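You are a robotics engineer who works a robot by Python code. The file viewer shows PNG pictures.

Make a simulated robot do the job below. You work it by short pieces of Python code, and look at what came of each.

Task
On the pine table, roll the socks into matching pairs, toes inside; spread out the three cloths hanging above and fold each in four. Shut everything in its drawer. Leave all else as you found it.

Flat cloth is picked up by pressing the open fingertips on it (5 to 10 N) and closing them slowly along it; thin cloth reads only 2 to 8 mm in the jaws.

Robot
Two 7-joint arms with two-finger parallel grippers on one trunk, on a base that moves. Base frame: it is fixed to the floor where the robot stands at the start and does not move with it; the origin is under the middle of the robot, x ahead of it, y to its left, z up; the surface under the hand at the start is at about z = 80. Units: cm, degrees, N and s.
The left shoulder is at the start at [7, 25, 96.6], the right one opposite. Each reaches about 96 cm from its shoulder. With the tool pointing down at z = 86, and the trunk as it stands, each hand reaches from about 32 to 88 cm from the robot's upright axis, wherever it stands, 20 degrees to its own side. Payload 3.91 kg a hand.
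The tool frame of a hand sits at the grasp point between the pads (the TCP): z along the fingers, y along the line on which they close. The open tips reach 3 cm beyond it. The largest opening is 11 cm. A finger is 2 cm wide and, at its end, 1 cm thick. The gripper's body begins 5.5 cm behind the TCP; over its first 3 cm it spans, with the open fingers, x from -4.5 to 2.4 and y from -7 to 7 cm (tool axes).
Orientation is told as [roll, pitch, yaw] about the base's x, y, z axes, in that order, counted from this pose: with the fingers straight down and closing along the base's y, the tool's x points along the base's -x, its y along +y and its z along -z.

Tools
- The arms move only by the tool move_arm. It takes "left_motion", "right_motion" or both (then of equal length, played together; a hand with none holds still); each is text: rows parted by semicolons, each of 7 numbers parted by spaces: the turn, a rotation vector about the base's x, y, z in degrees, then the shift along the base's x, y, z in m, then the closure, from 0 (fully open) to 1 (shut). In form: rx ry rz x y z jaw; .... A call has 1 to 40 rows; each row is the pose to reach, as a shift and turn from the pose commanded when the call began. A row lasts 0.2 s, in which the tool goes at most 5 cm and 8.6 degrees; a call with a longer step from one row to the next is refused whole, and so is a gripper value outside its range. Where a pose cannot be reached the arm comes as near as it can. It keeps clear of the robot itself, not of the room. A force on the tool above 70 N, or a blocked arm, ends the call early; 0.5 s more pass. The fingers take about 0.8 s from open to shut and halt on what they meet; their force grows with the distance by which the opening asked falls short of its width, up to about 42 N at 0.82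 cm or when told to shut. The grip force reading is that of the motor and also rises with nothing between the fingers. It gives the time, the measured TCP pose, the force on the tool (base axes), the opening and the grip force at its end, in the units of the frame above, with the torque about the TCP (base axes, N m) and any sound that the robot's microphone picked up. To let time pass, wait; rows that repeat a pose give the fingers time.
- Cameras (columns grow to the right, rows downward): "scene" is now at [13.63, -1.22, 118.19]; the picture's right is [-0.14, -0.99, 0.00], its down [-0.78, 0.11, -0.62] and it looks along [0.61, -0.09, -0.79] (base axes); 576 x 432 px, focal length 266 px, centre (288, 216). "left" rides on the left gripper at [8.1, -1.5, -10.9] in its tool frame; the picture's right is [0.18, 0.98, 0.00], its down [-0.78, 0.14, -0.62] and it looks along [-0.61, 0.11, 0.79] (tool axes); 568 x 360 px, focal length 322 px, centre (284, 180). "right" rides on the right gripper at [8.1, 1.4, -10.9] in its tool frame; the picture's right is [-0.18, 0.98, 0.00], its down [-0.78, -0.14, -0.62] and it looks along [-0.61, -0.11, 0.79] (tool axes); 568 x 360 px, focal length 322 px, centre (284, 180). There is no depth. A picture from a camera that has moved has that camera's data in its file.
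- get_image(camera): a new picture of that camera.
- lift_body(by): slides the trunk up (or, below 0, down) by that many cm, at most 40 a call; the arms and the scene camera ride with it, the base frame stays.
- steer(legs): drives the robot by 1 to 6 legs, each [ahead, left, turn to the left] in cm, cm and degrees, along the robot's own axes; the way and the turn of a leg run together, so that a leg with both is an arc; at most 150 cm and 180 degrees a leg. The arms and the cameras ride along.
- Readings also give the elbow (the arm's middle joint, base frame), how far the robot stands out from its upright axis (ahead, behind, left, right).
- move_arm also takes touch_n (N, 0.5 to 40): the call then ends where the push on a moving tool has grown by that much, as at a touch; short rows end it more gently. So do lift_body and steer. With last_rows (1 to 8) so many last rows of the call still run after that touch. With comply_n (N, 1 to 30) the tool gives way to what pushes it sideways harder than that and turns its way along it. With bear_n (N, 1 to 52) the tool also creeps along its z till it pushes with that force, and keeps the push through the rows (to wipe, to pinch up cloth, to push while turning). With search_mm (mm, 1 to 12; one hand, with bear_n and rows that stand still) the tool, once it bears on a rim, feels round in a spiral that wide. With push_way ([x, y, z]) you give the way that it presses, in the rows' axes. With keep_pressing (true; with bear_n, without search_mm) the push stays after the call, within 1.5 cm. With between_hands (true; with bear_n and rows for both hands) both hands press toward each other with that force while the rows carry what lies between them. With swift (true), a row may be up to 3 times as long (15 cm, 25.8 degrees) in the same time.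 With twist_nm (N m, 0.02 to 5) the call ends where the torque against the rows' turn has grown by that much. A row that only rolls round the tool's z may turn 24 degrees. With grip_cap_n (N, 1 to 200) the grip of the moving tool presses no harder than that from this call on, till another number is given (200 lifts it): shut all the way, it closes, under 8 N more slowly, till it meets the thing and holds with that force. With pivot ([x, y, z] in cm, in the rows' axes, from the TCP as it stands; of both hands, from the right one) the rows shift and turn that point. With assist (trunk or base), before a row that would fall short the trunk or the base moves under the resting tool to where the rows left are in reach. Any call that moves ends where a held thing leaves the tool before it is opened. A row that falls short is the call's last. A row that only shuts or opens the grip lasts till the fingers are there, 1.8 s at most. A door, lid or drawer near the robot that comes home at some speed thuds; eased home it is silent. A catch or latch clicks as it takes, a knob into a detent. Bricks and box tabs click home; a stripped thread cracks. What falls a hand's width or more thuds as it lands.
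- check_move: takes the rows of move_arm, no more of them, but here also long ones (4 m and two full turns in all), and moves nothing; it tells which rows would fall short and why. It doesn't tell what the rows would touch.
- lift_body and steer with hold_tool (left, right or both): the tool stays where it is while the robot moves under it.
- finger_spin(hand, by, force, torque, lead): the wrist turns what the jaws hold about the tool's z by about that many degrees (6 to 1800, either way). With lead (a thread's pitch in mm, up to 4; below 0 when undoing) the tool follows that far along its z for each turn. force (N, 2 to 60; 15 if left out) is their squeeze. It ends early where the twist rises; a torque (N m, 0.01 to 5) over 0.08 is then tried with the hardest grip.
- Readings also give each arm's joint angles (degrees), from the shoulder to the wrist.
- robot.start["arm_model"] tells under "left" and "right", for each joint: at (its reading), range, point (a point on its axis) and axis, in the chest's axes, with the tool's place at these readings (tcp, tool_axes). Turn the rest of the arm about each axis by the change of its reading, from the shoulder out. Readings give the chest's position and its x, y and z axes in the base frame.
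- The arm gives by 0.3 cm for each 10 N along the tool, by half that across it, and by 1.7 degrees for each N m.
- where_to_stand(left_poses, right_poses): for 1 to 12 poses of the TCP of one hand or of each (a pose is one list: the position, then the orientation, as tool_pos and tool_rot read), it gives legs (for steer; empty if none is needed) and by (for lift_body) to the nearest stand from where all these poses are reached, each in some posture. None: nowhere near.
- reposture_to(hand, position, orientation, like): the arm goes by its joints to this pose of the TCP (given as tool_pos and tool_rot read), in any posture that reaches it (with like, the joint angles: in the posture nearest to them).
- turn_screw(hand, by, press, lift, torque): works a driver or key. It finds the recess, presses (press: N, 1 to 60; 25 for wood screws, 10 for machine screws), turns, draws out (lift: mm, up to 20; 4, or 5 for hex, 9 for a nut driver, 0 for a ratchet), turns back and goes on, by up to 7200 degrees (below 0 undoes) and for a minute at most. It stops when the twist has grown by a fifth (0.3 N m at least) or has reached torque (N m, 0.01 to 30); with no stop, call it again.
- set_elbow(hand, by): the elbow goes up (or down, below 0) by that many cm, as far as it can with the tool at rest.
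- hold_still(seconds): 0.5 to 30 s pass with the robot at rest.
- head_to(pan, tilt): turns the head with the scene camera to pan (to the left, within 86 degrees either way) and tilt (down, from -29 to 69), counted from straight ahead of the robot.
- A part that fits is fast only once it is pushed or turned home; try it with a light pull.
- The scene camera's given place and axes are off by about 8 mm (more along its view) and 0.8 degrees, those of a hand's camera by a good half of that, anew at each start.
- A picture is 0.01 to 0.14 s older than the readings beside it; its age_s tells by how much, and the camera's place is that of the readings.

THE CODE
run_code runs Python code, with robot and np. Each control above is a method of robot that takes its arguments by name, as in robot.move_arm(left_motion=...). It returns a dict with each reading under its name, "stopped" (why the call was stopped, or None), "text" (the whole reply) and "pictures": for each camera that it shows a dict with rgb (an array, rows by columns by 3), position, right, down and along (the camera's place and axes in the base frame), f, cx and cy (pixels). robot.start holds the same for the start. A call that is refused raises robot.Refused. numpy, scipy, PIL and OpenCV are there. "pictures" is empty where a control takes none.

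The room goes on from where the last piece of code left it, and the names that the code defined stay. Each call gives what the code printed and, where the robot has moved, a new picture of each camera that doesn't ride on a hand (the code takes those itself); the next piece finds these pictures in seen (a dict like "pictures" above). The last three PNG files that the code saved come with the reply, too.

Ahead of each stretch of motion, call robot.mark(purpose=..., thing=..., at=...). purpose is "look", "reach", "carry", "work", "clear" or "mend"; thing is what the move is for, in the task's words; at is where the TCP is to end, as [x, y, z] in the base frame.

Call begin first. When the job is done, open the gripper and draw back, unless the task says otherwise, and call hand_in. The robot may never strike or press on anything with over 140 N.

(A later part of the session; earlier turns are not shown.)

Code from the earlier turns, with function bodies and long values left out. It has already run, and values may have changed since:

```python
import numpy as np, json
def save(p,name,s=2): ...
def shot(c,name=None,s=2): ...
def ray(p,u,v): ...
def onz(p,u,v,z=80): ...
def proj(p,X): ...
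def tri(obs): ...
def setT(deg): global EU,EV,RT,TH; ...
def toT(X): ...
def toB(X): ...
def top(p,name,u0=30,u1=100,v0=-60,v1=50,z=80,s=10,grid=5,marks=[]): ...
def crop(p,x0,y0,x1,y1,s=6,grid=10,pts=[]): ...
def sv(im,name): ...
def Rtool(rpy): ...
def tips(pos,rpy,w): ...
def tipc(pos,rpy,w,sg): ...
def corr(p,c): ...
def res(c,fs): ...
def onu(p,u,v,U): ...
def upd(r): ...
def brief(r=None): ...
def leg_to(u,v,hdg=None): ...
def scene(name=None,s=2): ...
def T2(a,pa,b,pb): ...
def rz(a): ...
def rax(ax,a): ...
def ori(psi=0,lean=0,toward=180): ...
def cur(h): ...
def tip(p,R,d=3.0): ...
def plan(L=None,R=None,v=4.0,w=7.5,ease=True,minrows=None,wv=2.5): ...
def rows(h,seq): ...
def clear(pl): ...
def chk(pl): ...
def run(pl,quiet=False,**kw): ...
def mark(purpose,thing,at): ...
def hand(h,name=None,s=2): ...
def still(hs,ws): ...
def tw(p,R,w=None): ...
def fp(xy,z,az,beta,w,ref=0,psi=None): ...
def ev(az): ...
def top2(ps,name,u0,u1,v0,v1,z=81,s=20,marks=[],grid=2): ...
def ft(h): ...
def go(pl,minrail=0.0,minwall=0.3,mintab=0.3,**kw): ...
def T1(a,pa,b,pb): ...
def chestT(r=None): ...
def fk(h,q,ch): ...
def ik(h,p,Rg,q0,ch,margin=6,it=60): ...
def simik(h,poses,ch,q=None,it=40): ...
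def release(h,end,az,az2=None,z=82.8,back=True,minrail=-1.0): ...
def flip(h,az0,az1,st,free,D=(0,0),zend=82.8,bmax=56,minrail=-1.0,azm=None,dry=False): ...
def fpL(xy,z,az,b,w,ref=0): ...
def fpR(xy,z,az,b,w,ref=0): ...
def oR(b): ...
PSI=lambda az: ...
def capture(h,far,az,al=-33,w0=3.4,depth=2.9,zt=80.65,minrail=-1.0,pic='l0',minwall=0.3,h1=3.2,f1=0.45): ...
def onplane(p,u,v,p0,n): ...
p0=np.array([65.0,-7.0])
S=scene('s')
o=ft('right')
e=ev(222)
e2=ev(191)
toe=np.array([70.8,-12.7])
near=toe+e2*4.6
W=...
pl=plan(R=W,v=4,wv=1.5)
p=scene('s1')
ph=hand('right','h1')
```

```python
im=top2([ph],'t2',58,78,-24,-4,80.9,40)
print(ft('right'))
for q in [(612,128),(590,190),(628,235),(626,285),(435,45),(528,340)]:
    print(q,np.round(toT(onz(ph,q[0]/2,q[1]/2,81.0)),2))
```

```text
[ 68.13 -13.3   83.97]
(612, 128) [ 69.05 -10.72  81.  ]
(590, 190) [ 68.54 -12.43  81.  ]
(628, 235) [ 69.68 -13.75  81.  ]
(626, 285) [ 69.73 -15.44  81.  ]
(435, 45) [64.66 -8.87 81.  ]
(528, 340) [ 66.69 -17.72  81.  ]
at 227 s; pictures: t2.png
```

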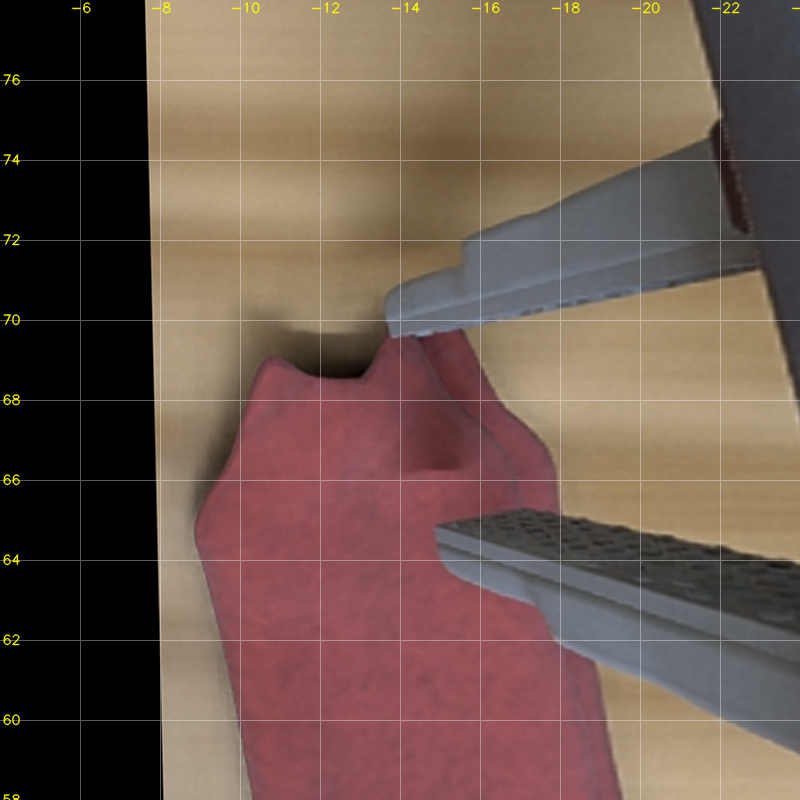

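```python
az=191;e=ev(az)
far=np.array([68.5,-13.4]);near=far+e*3.8
mark('reach','red socks toes',fp(near,80.9,az,-4,3.8,1)[0])
pl=plan(R=[fp(near,82.4,az,-4,3.8,1),fp(near,81.0,az,-4,3.8,1)],v=2);go(pl,minrail=-1)
mark('work','red socks',fp(near,80.9,az,-4,3.8,1)[0])
z=81.0
pl={'right':[fp(near,z,az,-4,w,1) for w in (3.8,3.3,2.8,2.3,1.8,1.3,0.8,0,0)]}
r=run(pl,bear_n=7);print(ft('right'))
ph=hand('right','h1')
```

```text
{'right': {'wall': 14.8, 'table': 8.9, 'rail': 4.0, 'n': 3.0}}
t 228.6 stopped None base [8.07, -5.8, 16.8] chest z 103.98
  left T [50.   17.02 96.03] rot [-0.2, 0.1, 96.7] F [ 0.29 -0.09  0.  ] w 4.05 g 0.0 q [97.3, 58.6, -78.5, 126.9, -76.5, 101.5, -30.0] elbT [ 35.35  50.27 107.3 ]
  right T [ 66.77 -13.76  83.93] rot [-3.7, 0.1, -62.3] F [0.62 0.34 1.3 ] w 3.8 g 0.1 q [104.7, 20.1, -112.1, 88.9, -72.4, 75.8, -37.8] elbT [ 50.22 -44.81 112.99]
  | right joints allow a turn about the tool's z of: [230.0, -130.0]
t 230.5 stopped None base [8.07, -5.8, 16.8] chest z 103.98
  left T [50.   17.02 96.04] rot [-0.2, 0.1, 96.7] F [ 0.19 -0.06  0.1 ] w 4.05 g 0.0 q [97.3, 58.6, -78.6, 126.8, -76.5, 101.5, -30.1] elbT [ 35.42  50.25 107.31]
  right T [ 65.4  -14.06  83.75] rot [-4.2, 0.3, -62.6] F [2.59 0.27 6.1 ] w 0.4 g 32.1 q [104.8, 21.2, -112.1, 91.7, -72.6, 75.5, -36.0] elbT [ 50.01 -45.59 112.99]
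  | right joints allow a turn about the tool's z of: [220.0, -130.0]
[ 65.18 -14.08  80.76]
at 231 s; pictures: scene, h1.png
```

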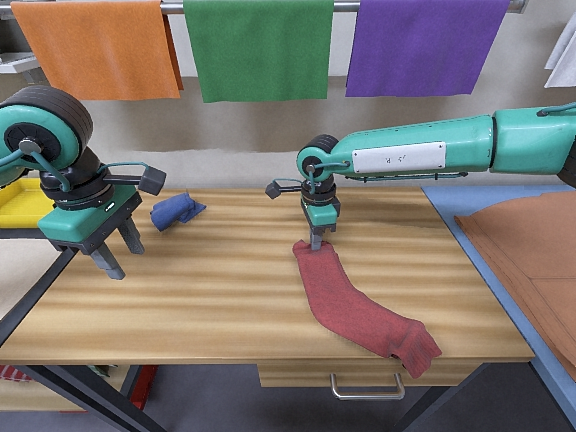

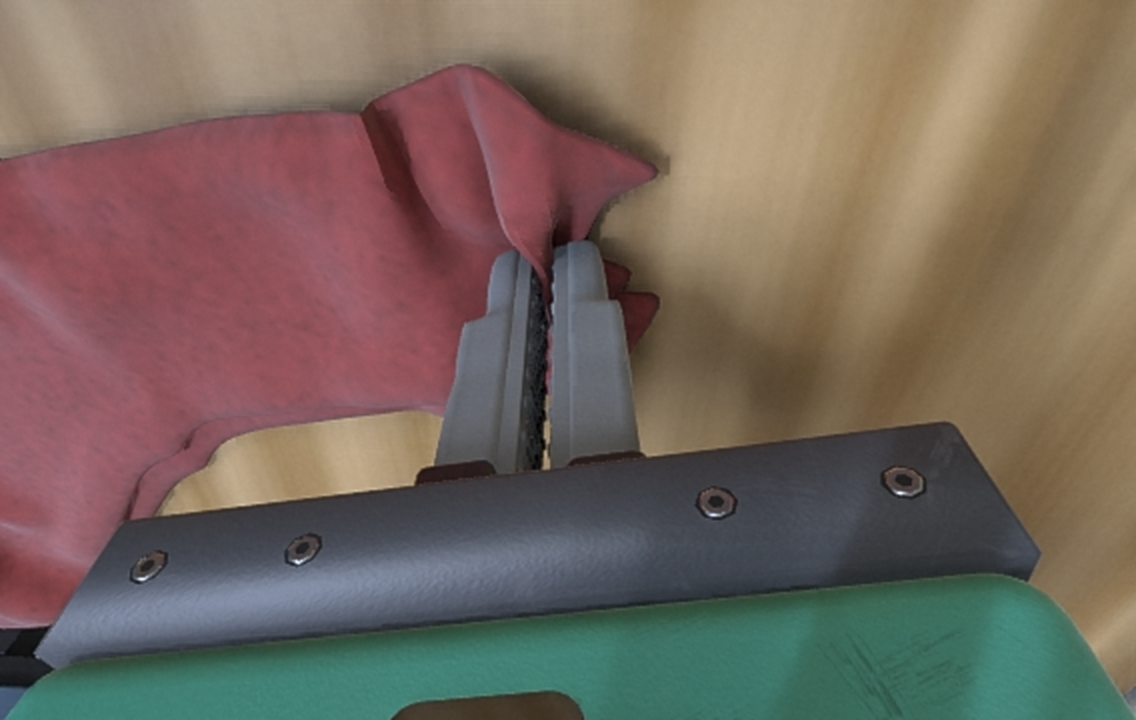

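```python
o=ft('right')[:2].copy();az=191;e=ev(az)
mark('work','red socks',fp(o+e*3,82.2,az,52,0)[0])
D=-e*3.0
W=[fp(o+e*0.1+D*0.2,82.4,az,4,0),fp(o+e*0.6+D*0.8,84.0,az,20,0),fp(o+e*1.0+D,84.6,az,32,0)]
pl=plan(R=W,v=1.8);chk(pl);go(pl,minrail=-1)
ph=hand('right','h1');p=scene();sv(crop(p,260,190,460,390,5),'s1')
```

```text
{'right': {'wall': np.float64(17.3), 'table': np.float64(8.1), 'rail': np.float64(7.5), 'n': 6}}
every row is in reach
{'right': {'wall': 17.3, 'table': 8.1, 'rail': 7.5, 'n': 6.0}}
t 232.2 stopped None base [8.07, -5.8, 16.8] chest z 103.98
  left T [50.03 17.01 96.02] rot [-0.1, 0.1, 96.7] F [0.36 0.52 0.1 ] w 4.05 g 0.1 q [97.3, 58.6, -78.6, 126.8, -76.5, 101.5, -30.1] elbT [ 35.42  50.25 107.31]
  right T [ 65.5  -13.98  86.81] rot [31.8, -0.4, -62.5] F [ 0.57 -0.17 -0.3 ] w 0.35 g 31.2 q [112.4, 26.6, -117.3, 113.8, -112.3, 60.1, -5.3] elbT [ 47.25 -49.24 117.1 ]
  | right joints allow a turn about the tool's z of: [230.0, -180.0]
at 232 s; pictures: scene, h1.png, s1.png
```

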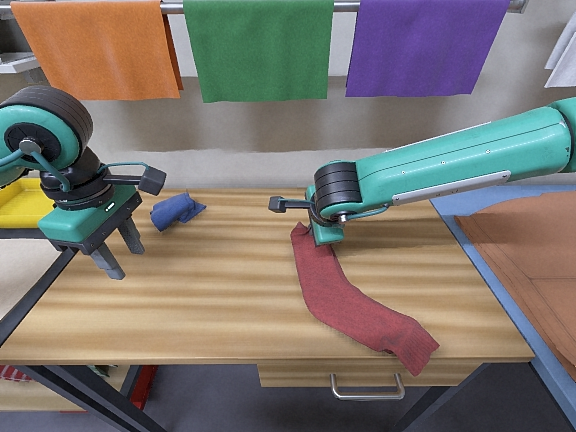

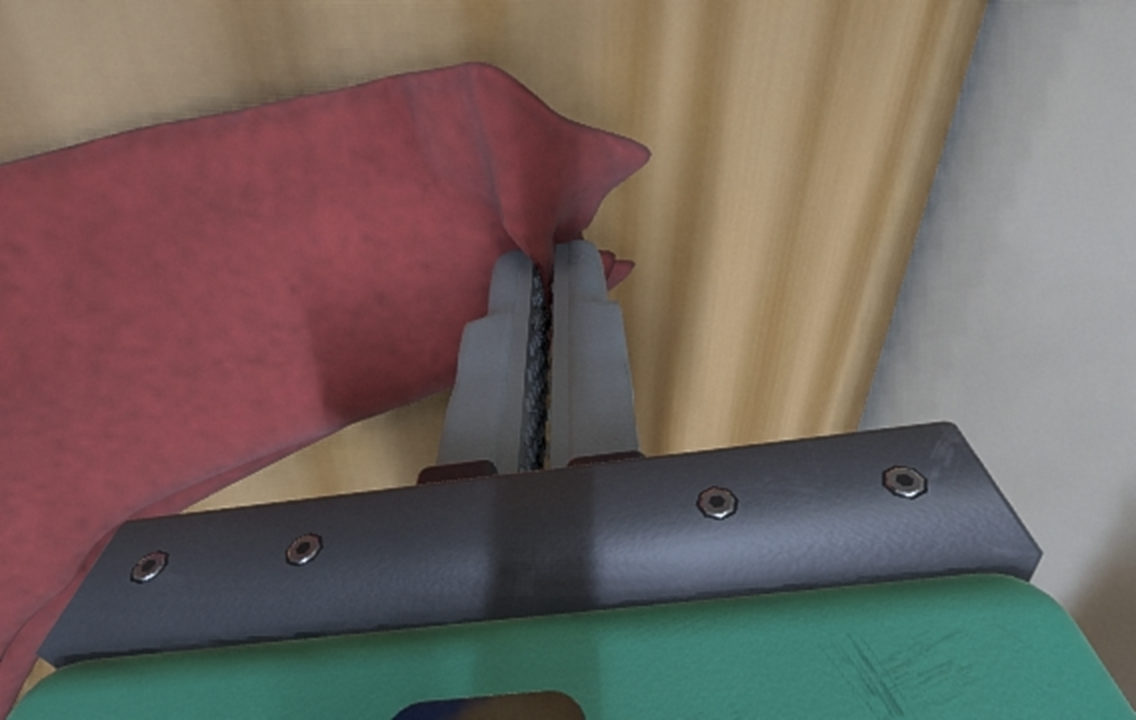

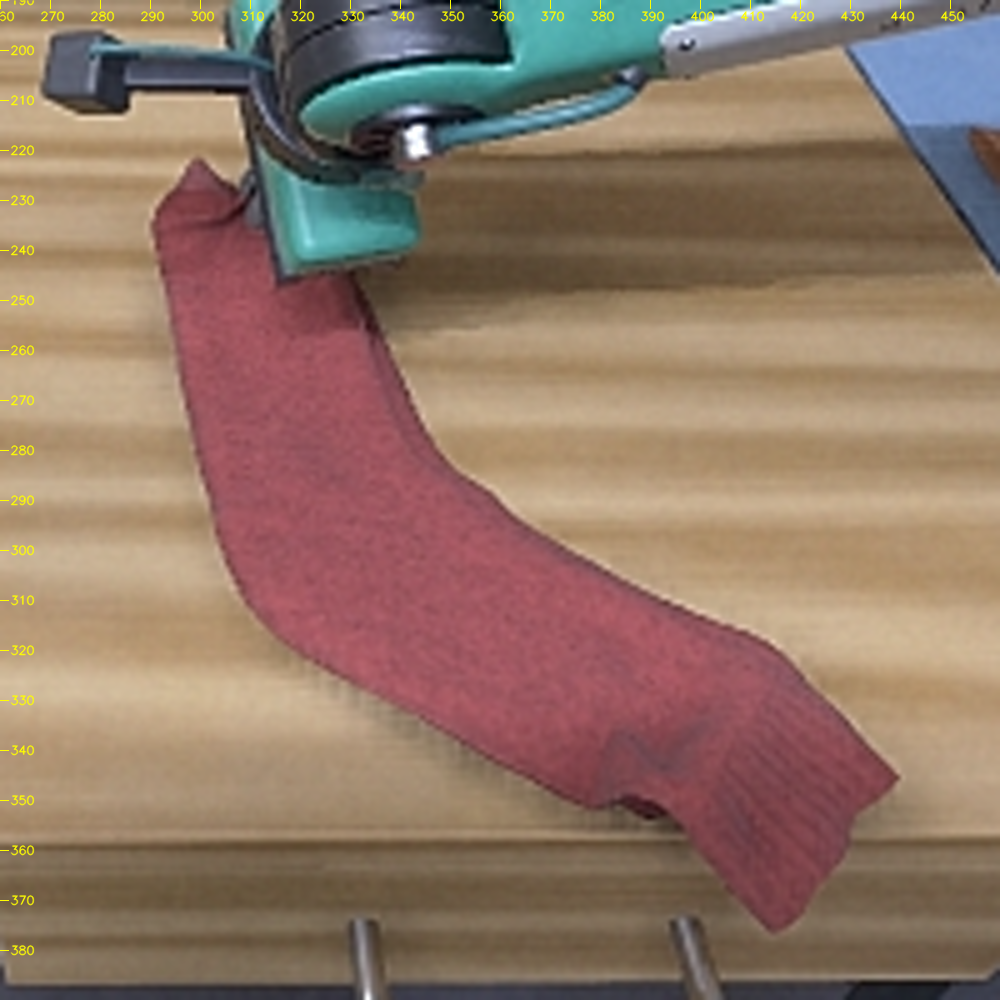

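```python
o2=o+D
W=[fp(o2+e*s,z,az,b,0) for s,z,b in [(1.8,84.7,43),(3.4,83.9,52),(5,82.8,52),(6.4,82.4,52)]]
pl=plan(R=W,v=1.8);chk(pl)
W2=W+[fp(o2+e*6.7,82.4,az,52,2.3,1),fp(o2+e*9,82.5,az,52,1.8,1),fp(o2+e*11.5,82.5,az,50,1.4,1)]
chk(plan(R=W2,v=1.8))
mark('work','red socks',W[-1][0])
go(pl,minrail=-1)
ph=hand('right','h1');p=scene();sv(crop(p,260,190,460,390,5),'s1')
```

```text
{'right': {'wall': np.float64(22.0), 'table': np.float64(2.1), 'rail': np.float64(15.5), 'n': 6}}
every row is in reach
{'right': {'wall': np.float64(22.0), 'table': np.float64(2.3), 'rail': np.float64(15.5), 'n': 10}}
every row is in reach
{'right': {'wall': 22.0, 'table': 2.1, 'rail': 15.5, 'n': 6.0}}
t 233.9 stopped None base [8.07, -5.8, 16.8] chest z 104.01
  left T [50.02 17.   96.02] rot [-0.2, 0.0, 96.7] F [0.25 0.13 0.1 ] w 4.05 g 0.1 q [97.2, 58.6, -78.6, 126.8, -76.6, 101.5, -30.1] elbT [ 35.42  50.25 107.31]
  right T [ 59.49 -15.2   84.27] rot [52.1, 0.0, -62.1] F [ 0.53  0.36 -0.1 ] w 0.35 g 29.7 q [106.1, 29.4, -121.7, 131.3, -150.9, 72.4, 20.7] elbT [ 47.65 -51.04 112.91]
  | right joints allow a turn about the tool's z of: [200.0, -220.0]
at 234 s; pictures: scene, h1.png, s1.png
```

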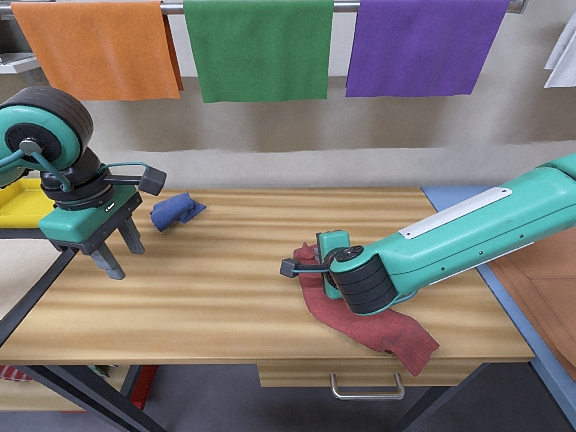

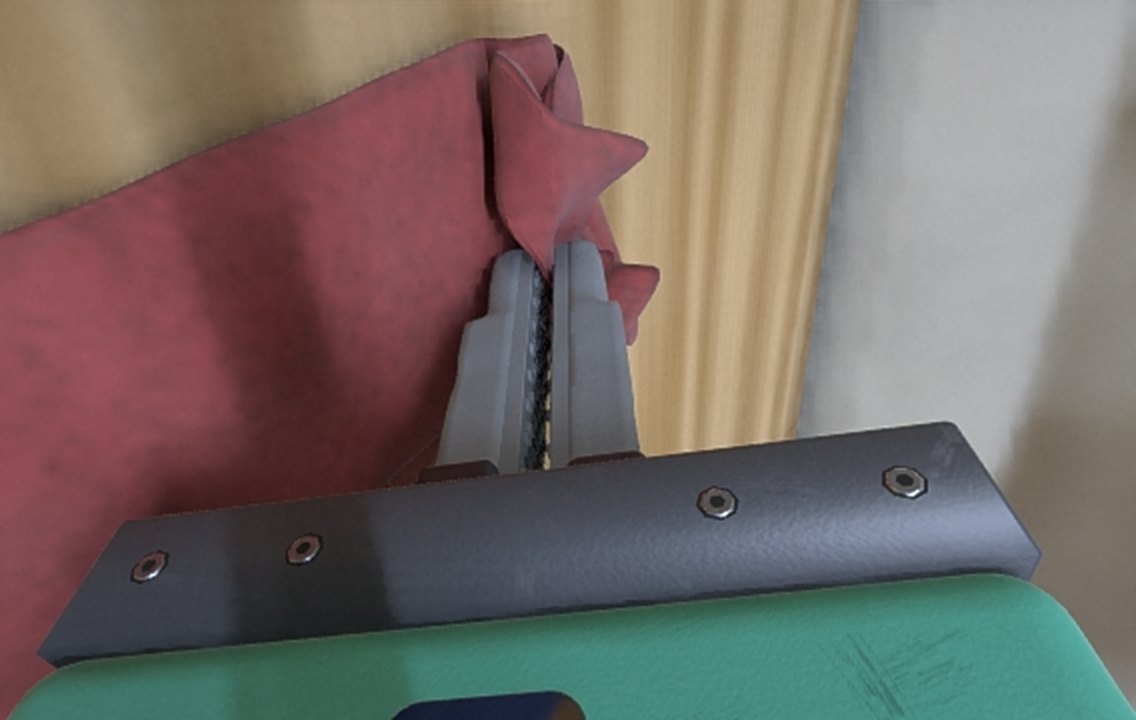

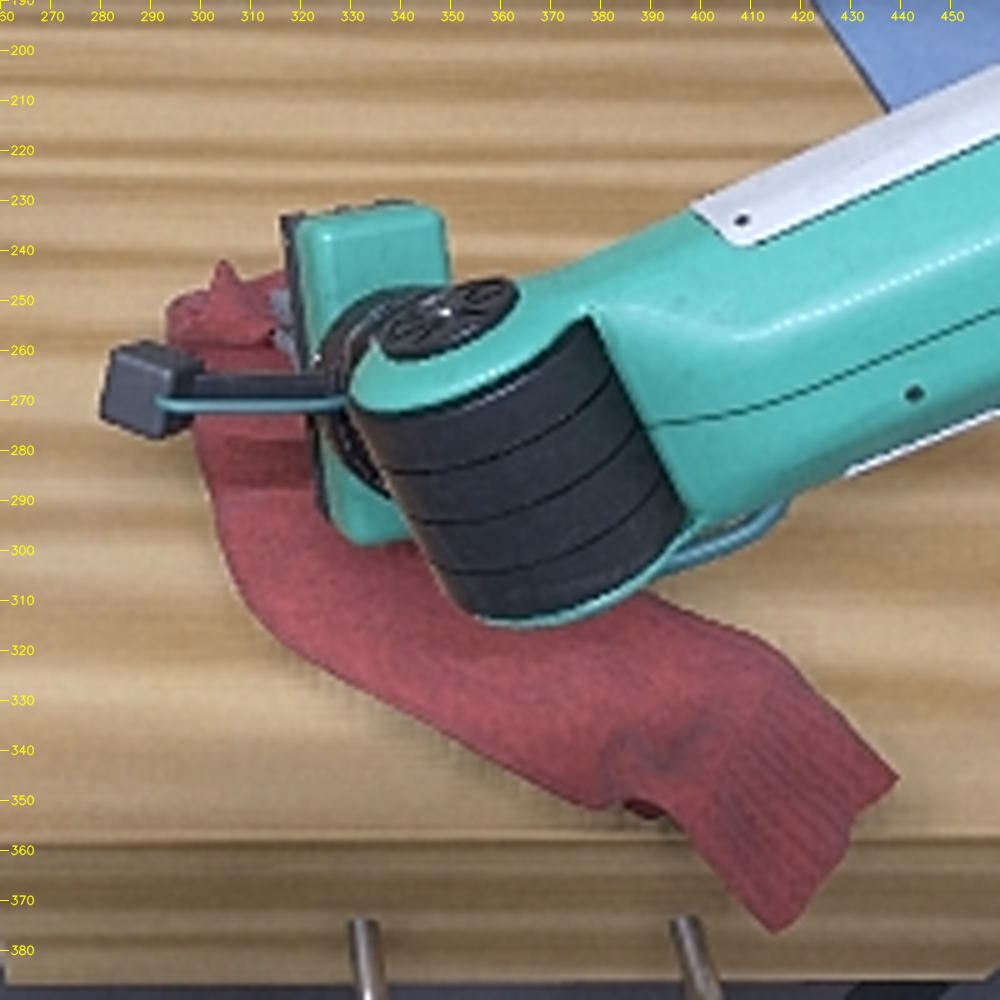

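```python
W=[fp(o2+e*6.6,82.3,az,52,2.3,1),fp(o2+e*9,82.4,az,52,1.8,1),fp(o2+e*11.5,82.4,az,50,1.4,1),fp(o2+e*11.8,85.4,az,32,2.4,1),fp(o2+e*7,86.0,az,0,3.2,1)]
pl=plan(R=W,v=2.0,wv=1.2);chk(pl)
mark('work','red socks',W[-1][0])
go(pl,minrail=-1)
ph=hand('right','h1');p=scene();sv(crop(p,260,190,460,390,5),'s1')
```

```text
{'right': {'wall': np.float64(19.9), 'table': np.float64(2.5), 'rail': np.float64(8.6), 'n': 13}}
every row is in reach
{'right': {'wall': 19.9, 'table': 2.5, 'rail': 8.6, 'n': 13.0}}
t 236.9 stopped None base [8.07, -5.8, 16.8] chest z 103.9
  left T [50.02 17.   96.03] rot [-0.2, 0.0, 96.6] F [0.21 0.35 0.3 ] w 4.05 g 0.1 q [97.4, 58.6, -78.5, 126.8, -76.4, 101.6, -30.0] elbT [ 35.41  50.23 107.2 ]
  right T [ 62.83 -14.55  89.01] rot [-0.1, 0.0, -62.0] F [-0.1   0.03  0.1 ] w 3.1 g 0.0 q [111.4, 24.3, -111.1, 99.7, -72.5, 75.6, -31.8] elbT [ 48.01 -47.69 116.81]
  | right joints allow a turn about the tool's z of: [220.0, -140.0]
at 237 s; pictures: scene, h1.png, s1.png
```

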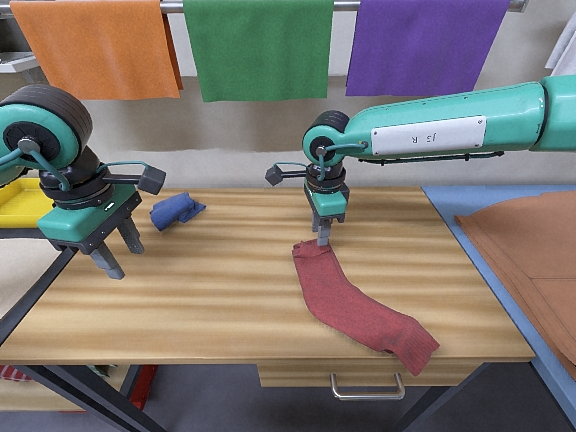

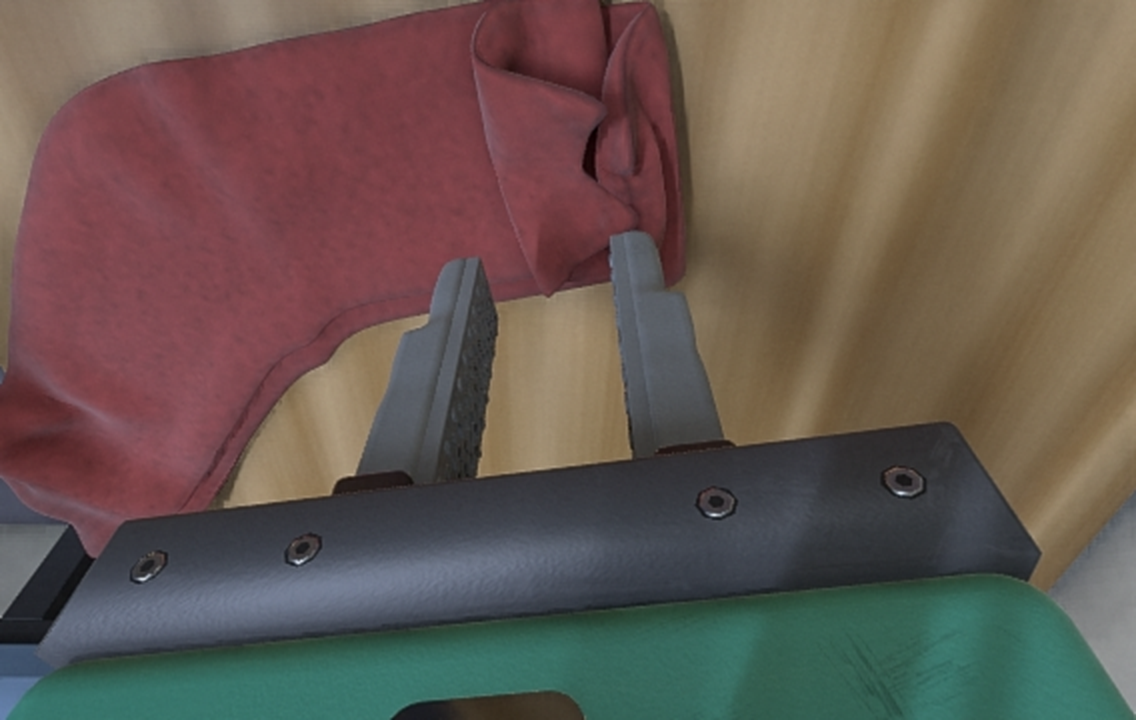

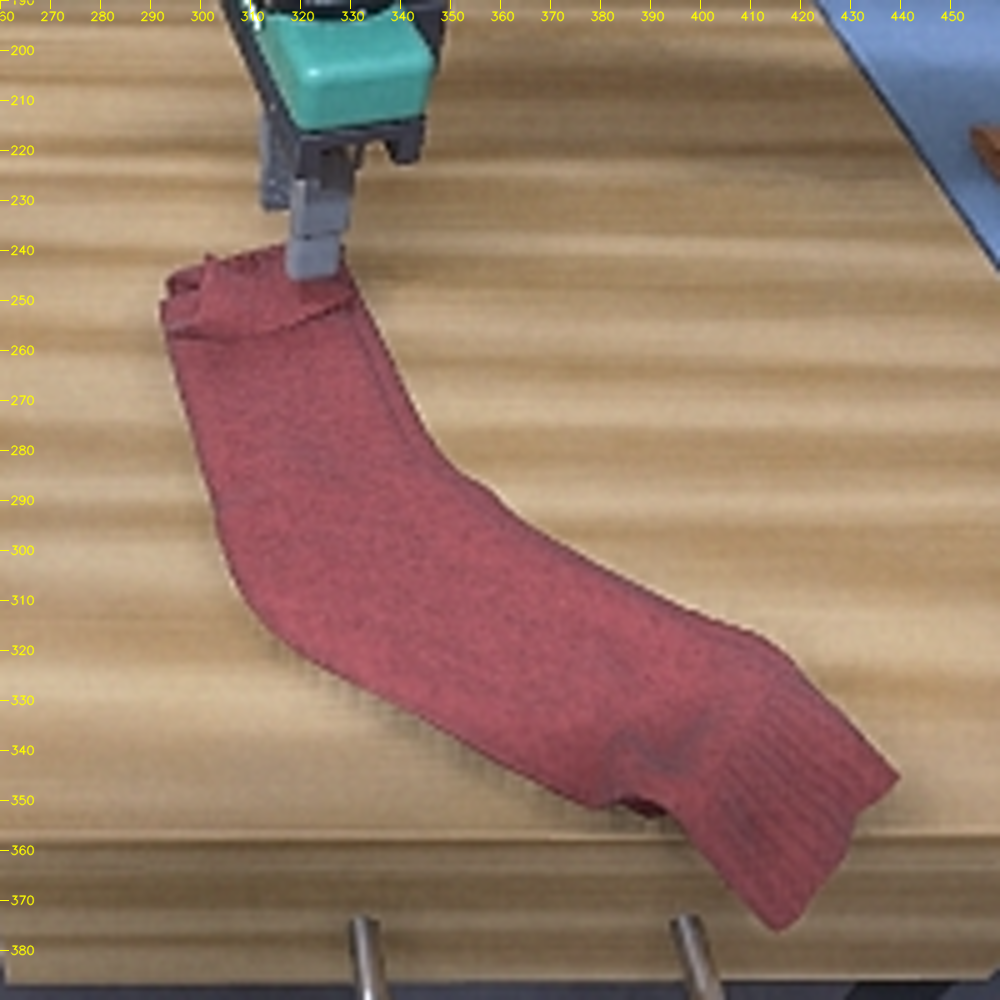

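```python
top2([ph,p],'t2',50,72,-24,-4,81.0,30)
for q in [(655,5),(672,130),(686,270),(475,50),(500,180),(550,295),(640,220)]:
    print(q,np.round(toT(onz(ph,q[0]/2,q[1]/2,81.2)),2))
print(T1(p,(331,250),ph,(275,147.5)))
```

```text
(655, 5) [64.98 -9.41 81.2 ]
(672, 130) [ 65.79 -12.6   81.2 ]
(686, 270) [ 66.79 -17.2   81.2 ]
(475, 50) [ 60.26 -10.56  81.2 ]
(500, 180) [ 60.76 -14.18  81.2 ]
(550, 295) [ 62.27 -18.25  81.2 ]
(640, 220) [ 65.11 -15.42  81.2 ]
(array([ 62.33, -17.45,  82.59]), [array([-0.3,  0.2]), array([0.4, 1.1])])
at 237 s; pictures: t2.png
```

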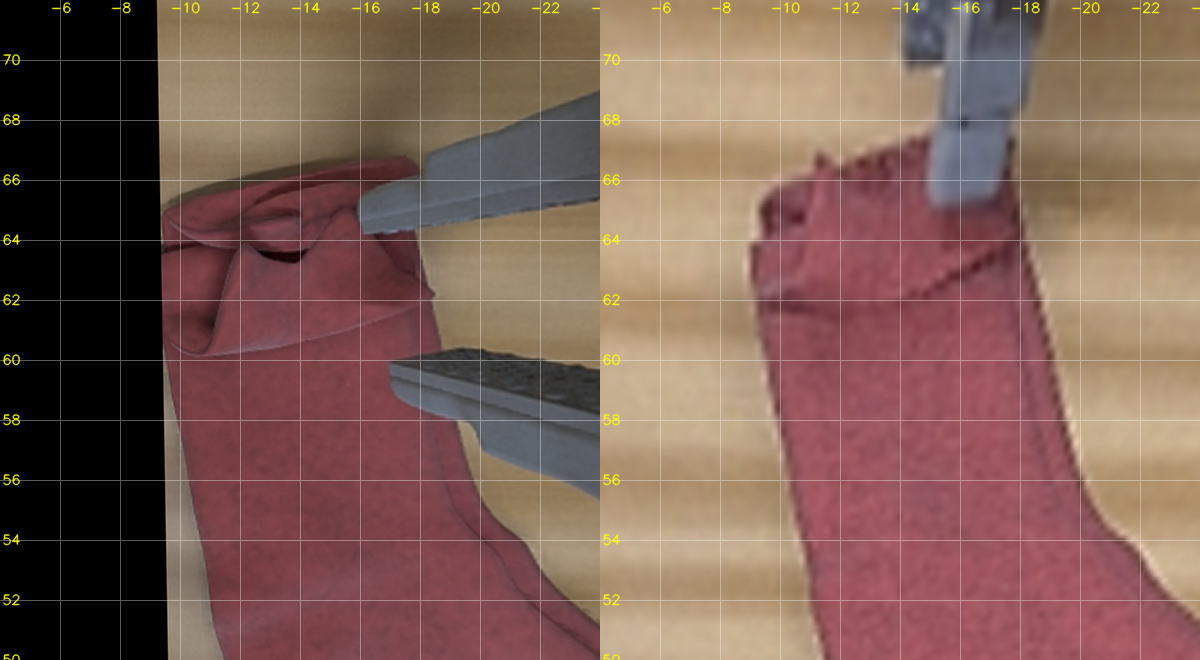

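```python
mark('work','red socks',fp((63.5,-13.8),80.9,191,-33,0)[0])
ph=capture('right',(66.6,-13.2),191,al=-33,w0=3.6,depth=3.4,zt=80.85,pic='h1')
print(ft('right'))
```

```text
{'right': {'wall': 8.1, 'table': 4.3, 'rail': 2.3, 'n': 14.0}}
t 240.1 stopped None base [8.07, -5.8, 16.8] chest z 104.05
  left T [49.99 17.03 96.03] rot [-0.2, 0.1, 96.7] F [ 0.41 -0.02  0.  ] w 4.05 g 0.1 q [97.2, 58.6, -78.6, 126.9, -76.6, 101.5, -30.0] elbT [ 35.33  50.26 107.32]
  right T [ 64.98 -13.46  83.72] rot [-33.3, -0.2, -62.5] F [0.22 0.04 5.4 ] w 0.5 g 35.6 q [98.5, 12.1, -111.6, 69.9, -52.7, 99.4, -47.9] elbT [ 52.25 -39.48 109.21]
  | right joints allow a turn about the tool's z of: [230.0, -130.0]
[ 63.37 -13.78  81.21]
at 240 s; pictures: scene, h1.png
```

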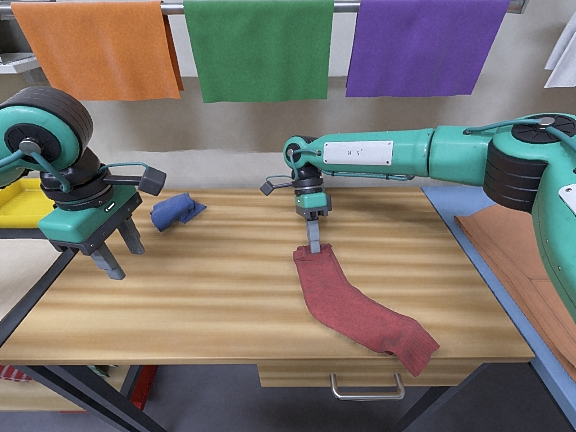

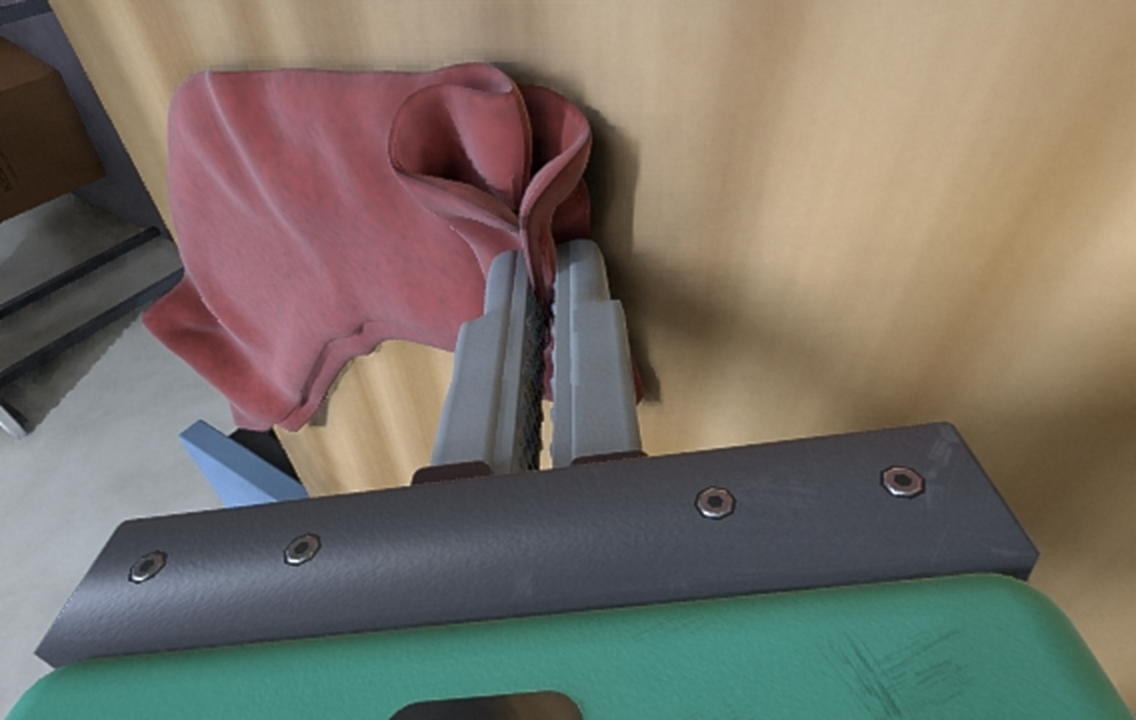

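```python
def flipW(h,az0,az1,st,free,D=(0,0),zend=82.8,bmax=56,azm=None):
    azm=(az0+az1)/2 if azm is None else azm
    e=ev(azm);o=ft(h)[:2].copy();D=np.array(D,float)
    zc=81.0+free;sc=min(free*0.6,2.5)
    W=[(0,0.15,82.5,-18,0),(0.3,0.6,zc+0.4,5,0.2),(0.9,0.95,zc+1.8,30,0.4),(sc-0.5,1,zc+1.0,52,0.55),(sc+0.3,1,zc-0.1,bmax,0.65),(sc+(st-sc)*0.4,1,zc-0.6,bmax,0.8),(sc+(st-sc)*0.75,1,(zc+zend*2)/3,bmax-2,0.93),(st,1,zend,52,1)]
    return [fp(o+e*s+D*d,z,az0+(az1-az0)*f,b,0) for s,d,z,b,f in W],o+e*st+D
FW,end=flipW('right',191,193,7.0,3.0,D=(6,2.0))
chk(plan(R=FW,v=1.8))
mark('work','red socks',FW[-1][0])
go(plan(R=FW[:3],v=1.8),minrail=-1)
ph=hand('right','h1');p=scene();sv(crop(p,260,190,460,390,5),'s1')
```

```text
{'right': {'wall': np.float64(10.9), 'table': np.float64(2.4), 'rail': np.float64(3.4), 'n': 16}}
every row is in reach
{'right': {'wall': 10.8, 'table': 5.5, 'rail': 3.5, 'n': 10.0}}
t 242.5 stopped None base [8.07, -5.8, 16.8] chest z 103.9
  left T [50.03 17.   96.04] rot [-0.2, 0.1, 96.7] F [0.03 0.1  0.1 ] w 4.05 g 0.1 q [97.4, 58.6, -78.5, 126.8, -76.4, 101.6, -30.1] elbT [ 35.41  50.25 107.2 ]
  right T [ 66.6  -12.38  88.18] rot [30.5, 0.1, -61.7] F [ 0.48 -0.14  0.1 ] w 0.45 g 33.8 q [114.7, 23.9, -117.9, 110.1, -106.6, 57.9, -8.6] elbT [ 47.36 -47.49 118.71]
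  | right joints allow a turn about the tool's z of: [190.0, -170.0]
at 243 s; pictures: scene, h1.png, s1.png
```

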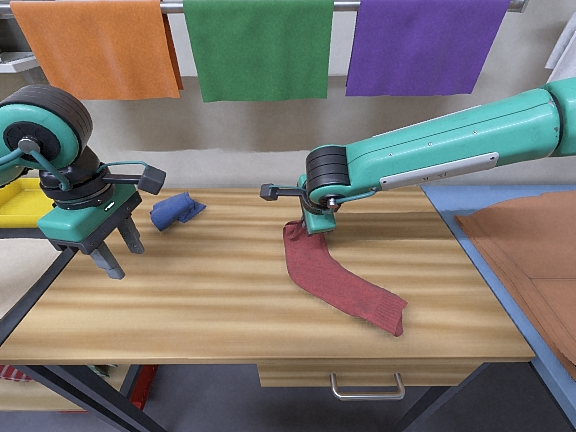

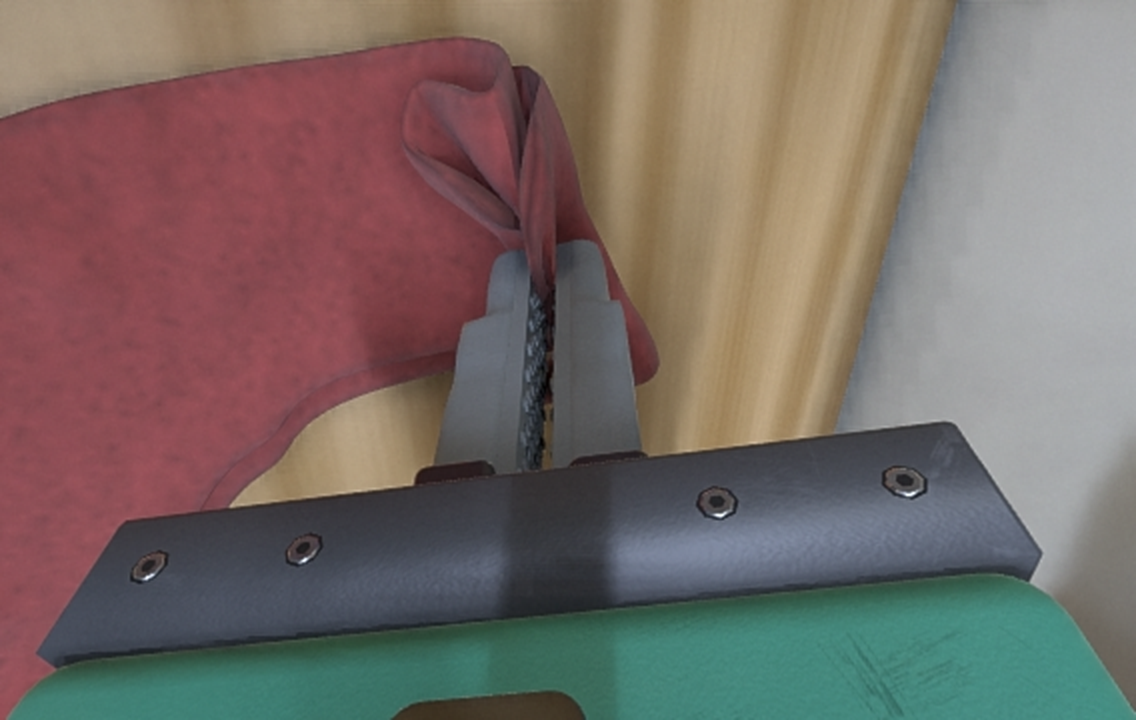

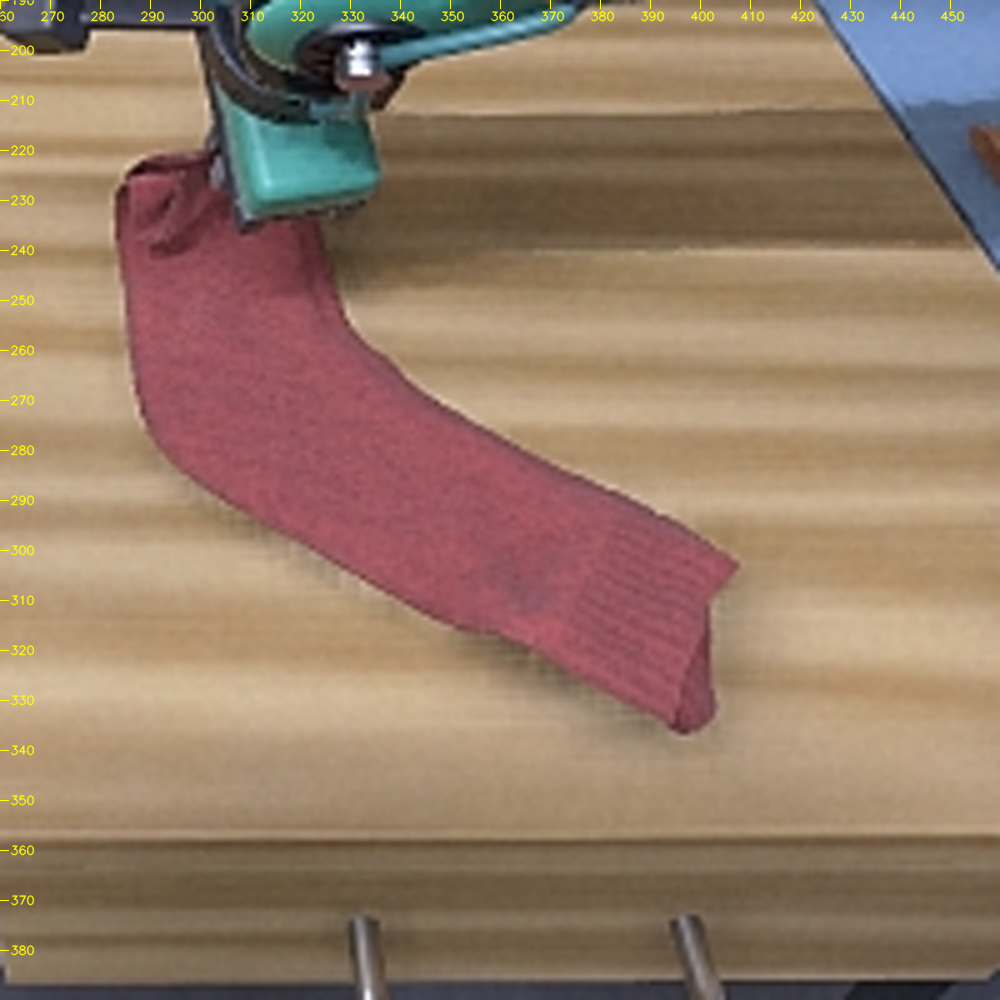

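```python
go(plan(R=FW[3:],v=1.8),minrail=-1)
ph=hand('right','h1');p=scene();sv(crop(p,250,190,450,390,5),'s1')
```

```text
{'right': {'wall': 20.4, 'table': 2.4, 'rail': 13.6, 'n': 8.0}}
t 245.4 stopped None base [8.07, -5.8, 16.8] chest z 103.98
  left T [50.03 17.01 96.04] rot [-0.2, 0.1, 96.7] F [0.21 0.35 0.2 ] w 4.05 g 0.0 q [97.3, 58.6, -78.5, 126.8, -76.5, 101.6, -30.1] elbT [ 35.41  50.23 107.3 ]
  right T [ 60.25 -13.86  84.74] rot [52.0, -0.1, -60.1] F [0.5  0.27 0.3 ] w 0.42 g 33.2 q [108.3, 27.4, -122.6, 129.5, -149.5, 69.2, 20.5] elbT [ 47.92 -49.76 114.4 ]
  | right joints allow a turn about the tool's z of: [200.0, -220.0]
at 245 s; pictures: scene, h1.png, s1.png
```

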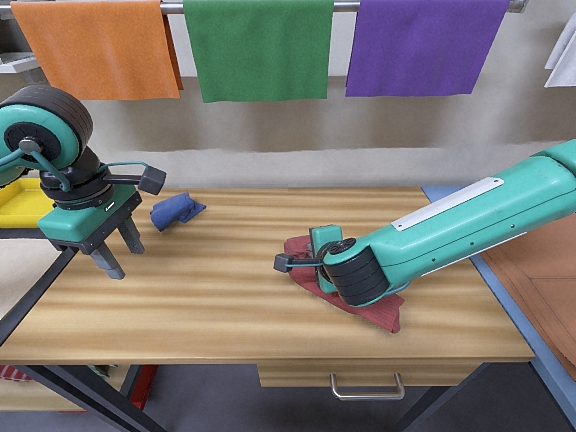

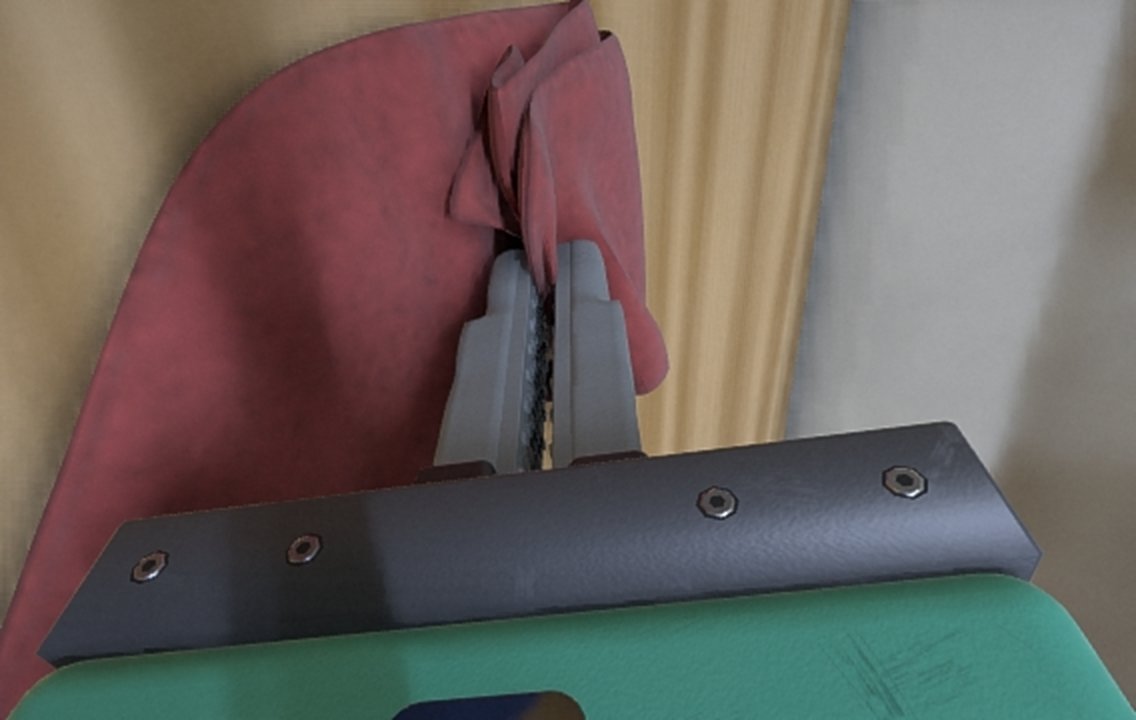

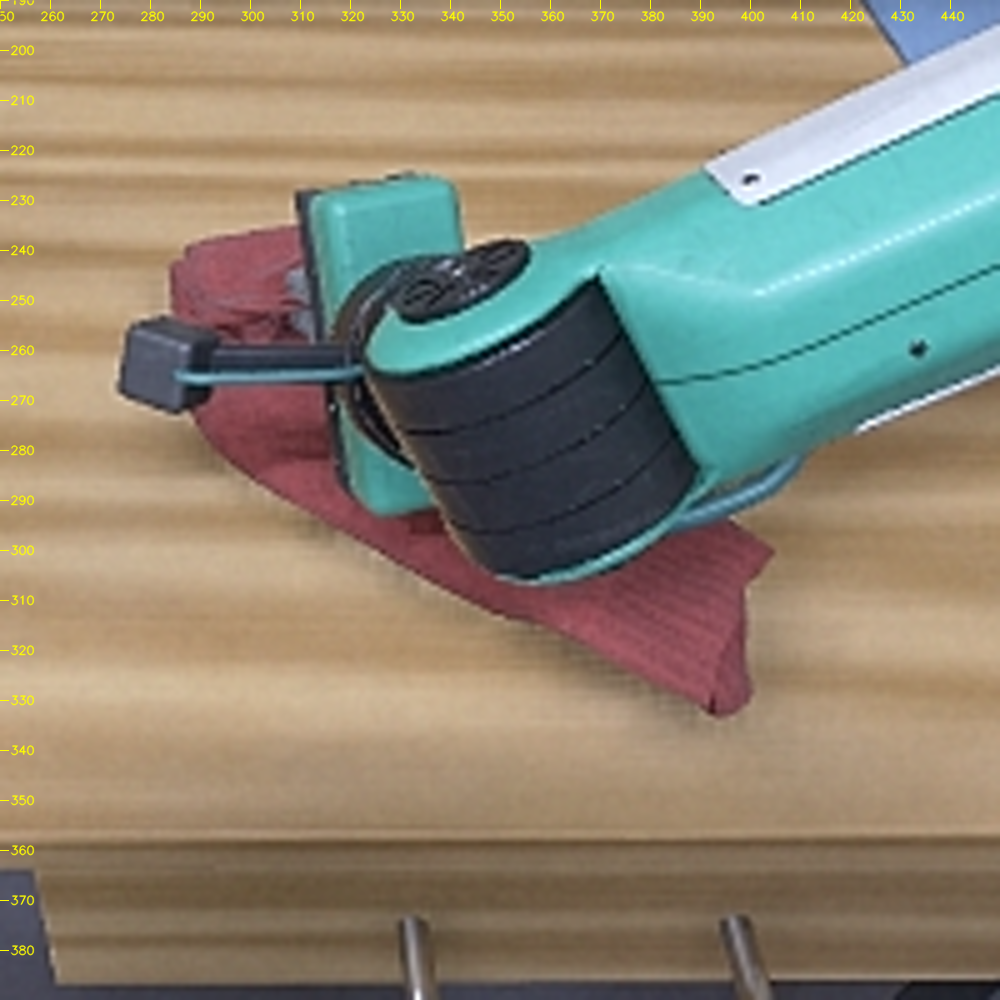

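```python
az=193;e=ev(az);end2=end+e*1.5
W=[fp(end2,82.7,az,52,0),fp(end2+e*0.6,82.6,az,52,2.4,1),fp(end2+e*3.0,83.2,az,50,2.4,1),fp(end2+e*3.6,86.0,az,30,3.2,1),fp(end2-e*0.5,86.8,205,-8,4.0,1)]
pl=plan(R=W,v=2.0,wv=1.3,minrows=[1.5,0.3,0.3,0.3,0.3]);chk(pl)
mark('work','red socks',W[-1][0])
go(pl,minrail=-1)
ph=hand('right','h1');p=scene();sv(crop(p,250,190,450,390,5),'s1');top2([ph,p],'t2',42,72,-32,-2,81.0,22)
```

```text
{'right': {'wall': np.float64(17.5), 'table': np.float64(2.4), 'rail': np.float64(5.3), 'n': 14}}
every row is in reach
{'right': {'wall': 17.5, 'table': 2.4, 'rail': 5.3, 'n': 14.0}}
t 248.9 stopped None base [8.07, -5.8, 16.8] chest z 104.03
  left T [50.02 17.02 96.03] rot [-0.2, 0.1, 96.7] F [ 0.27  0.55 -0.3 ] w 4.05 g 0.1 q [97.3, 58.6, -78.6, 126.9, -76.5, 101.5, -30.0] elbT [ 35.32  50.26 107.29]
  right T [ 63.84 -12.41  89.4 ] rot [-8.1, 0.1, -48.3] F [ 0.82 -0.04 -0.3 ] w 4.08 g 0.0 q [110.8, 18.1, -112.0, 90.5, -64.4, 81.5, -50.1] elbT [ 49.47 -43.55 117.11]
  | right joints allow a turn about the tool's z of: [240.0, -120.0]
at 249 s; pictures: scene, h1.png, s1.png, t2.png
```

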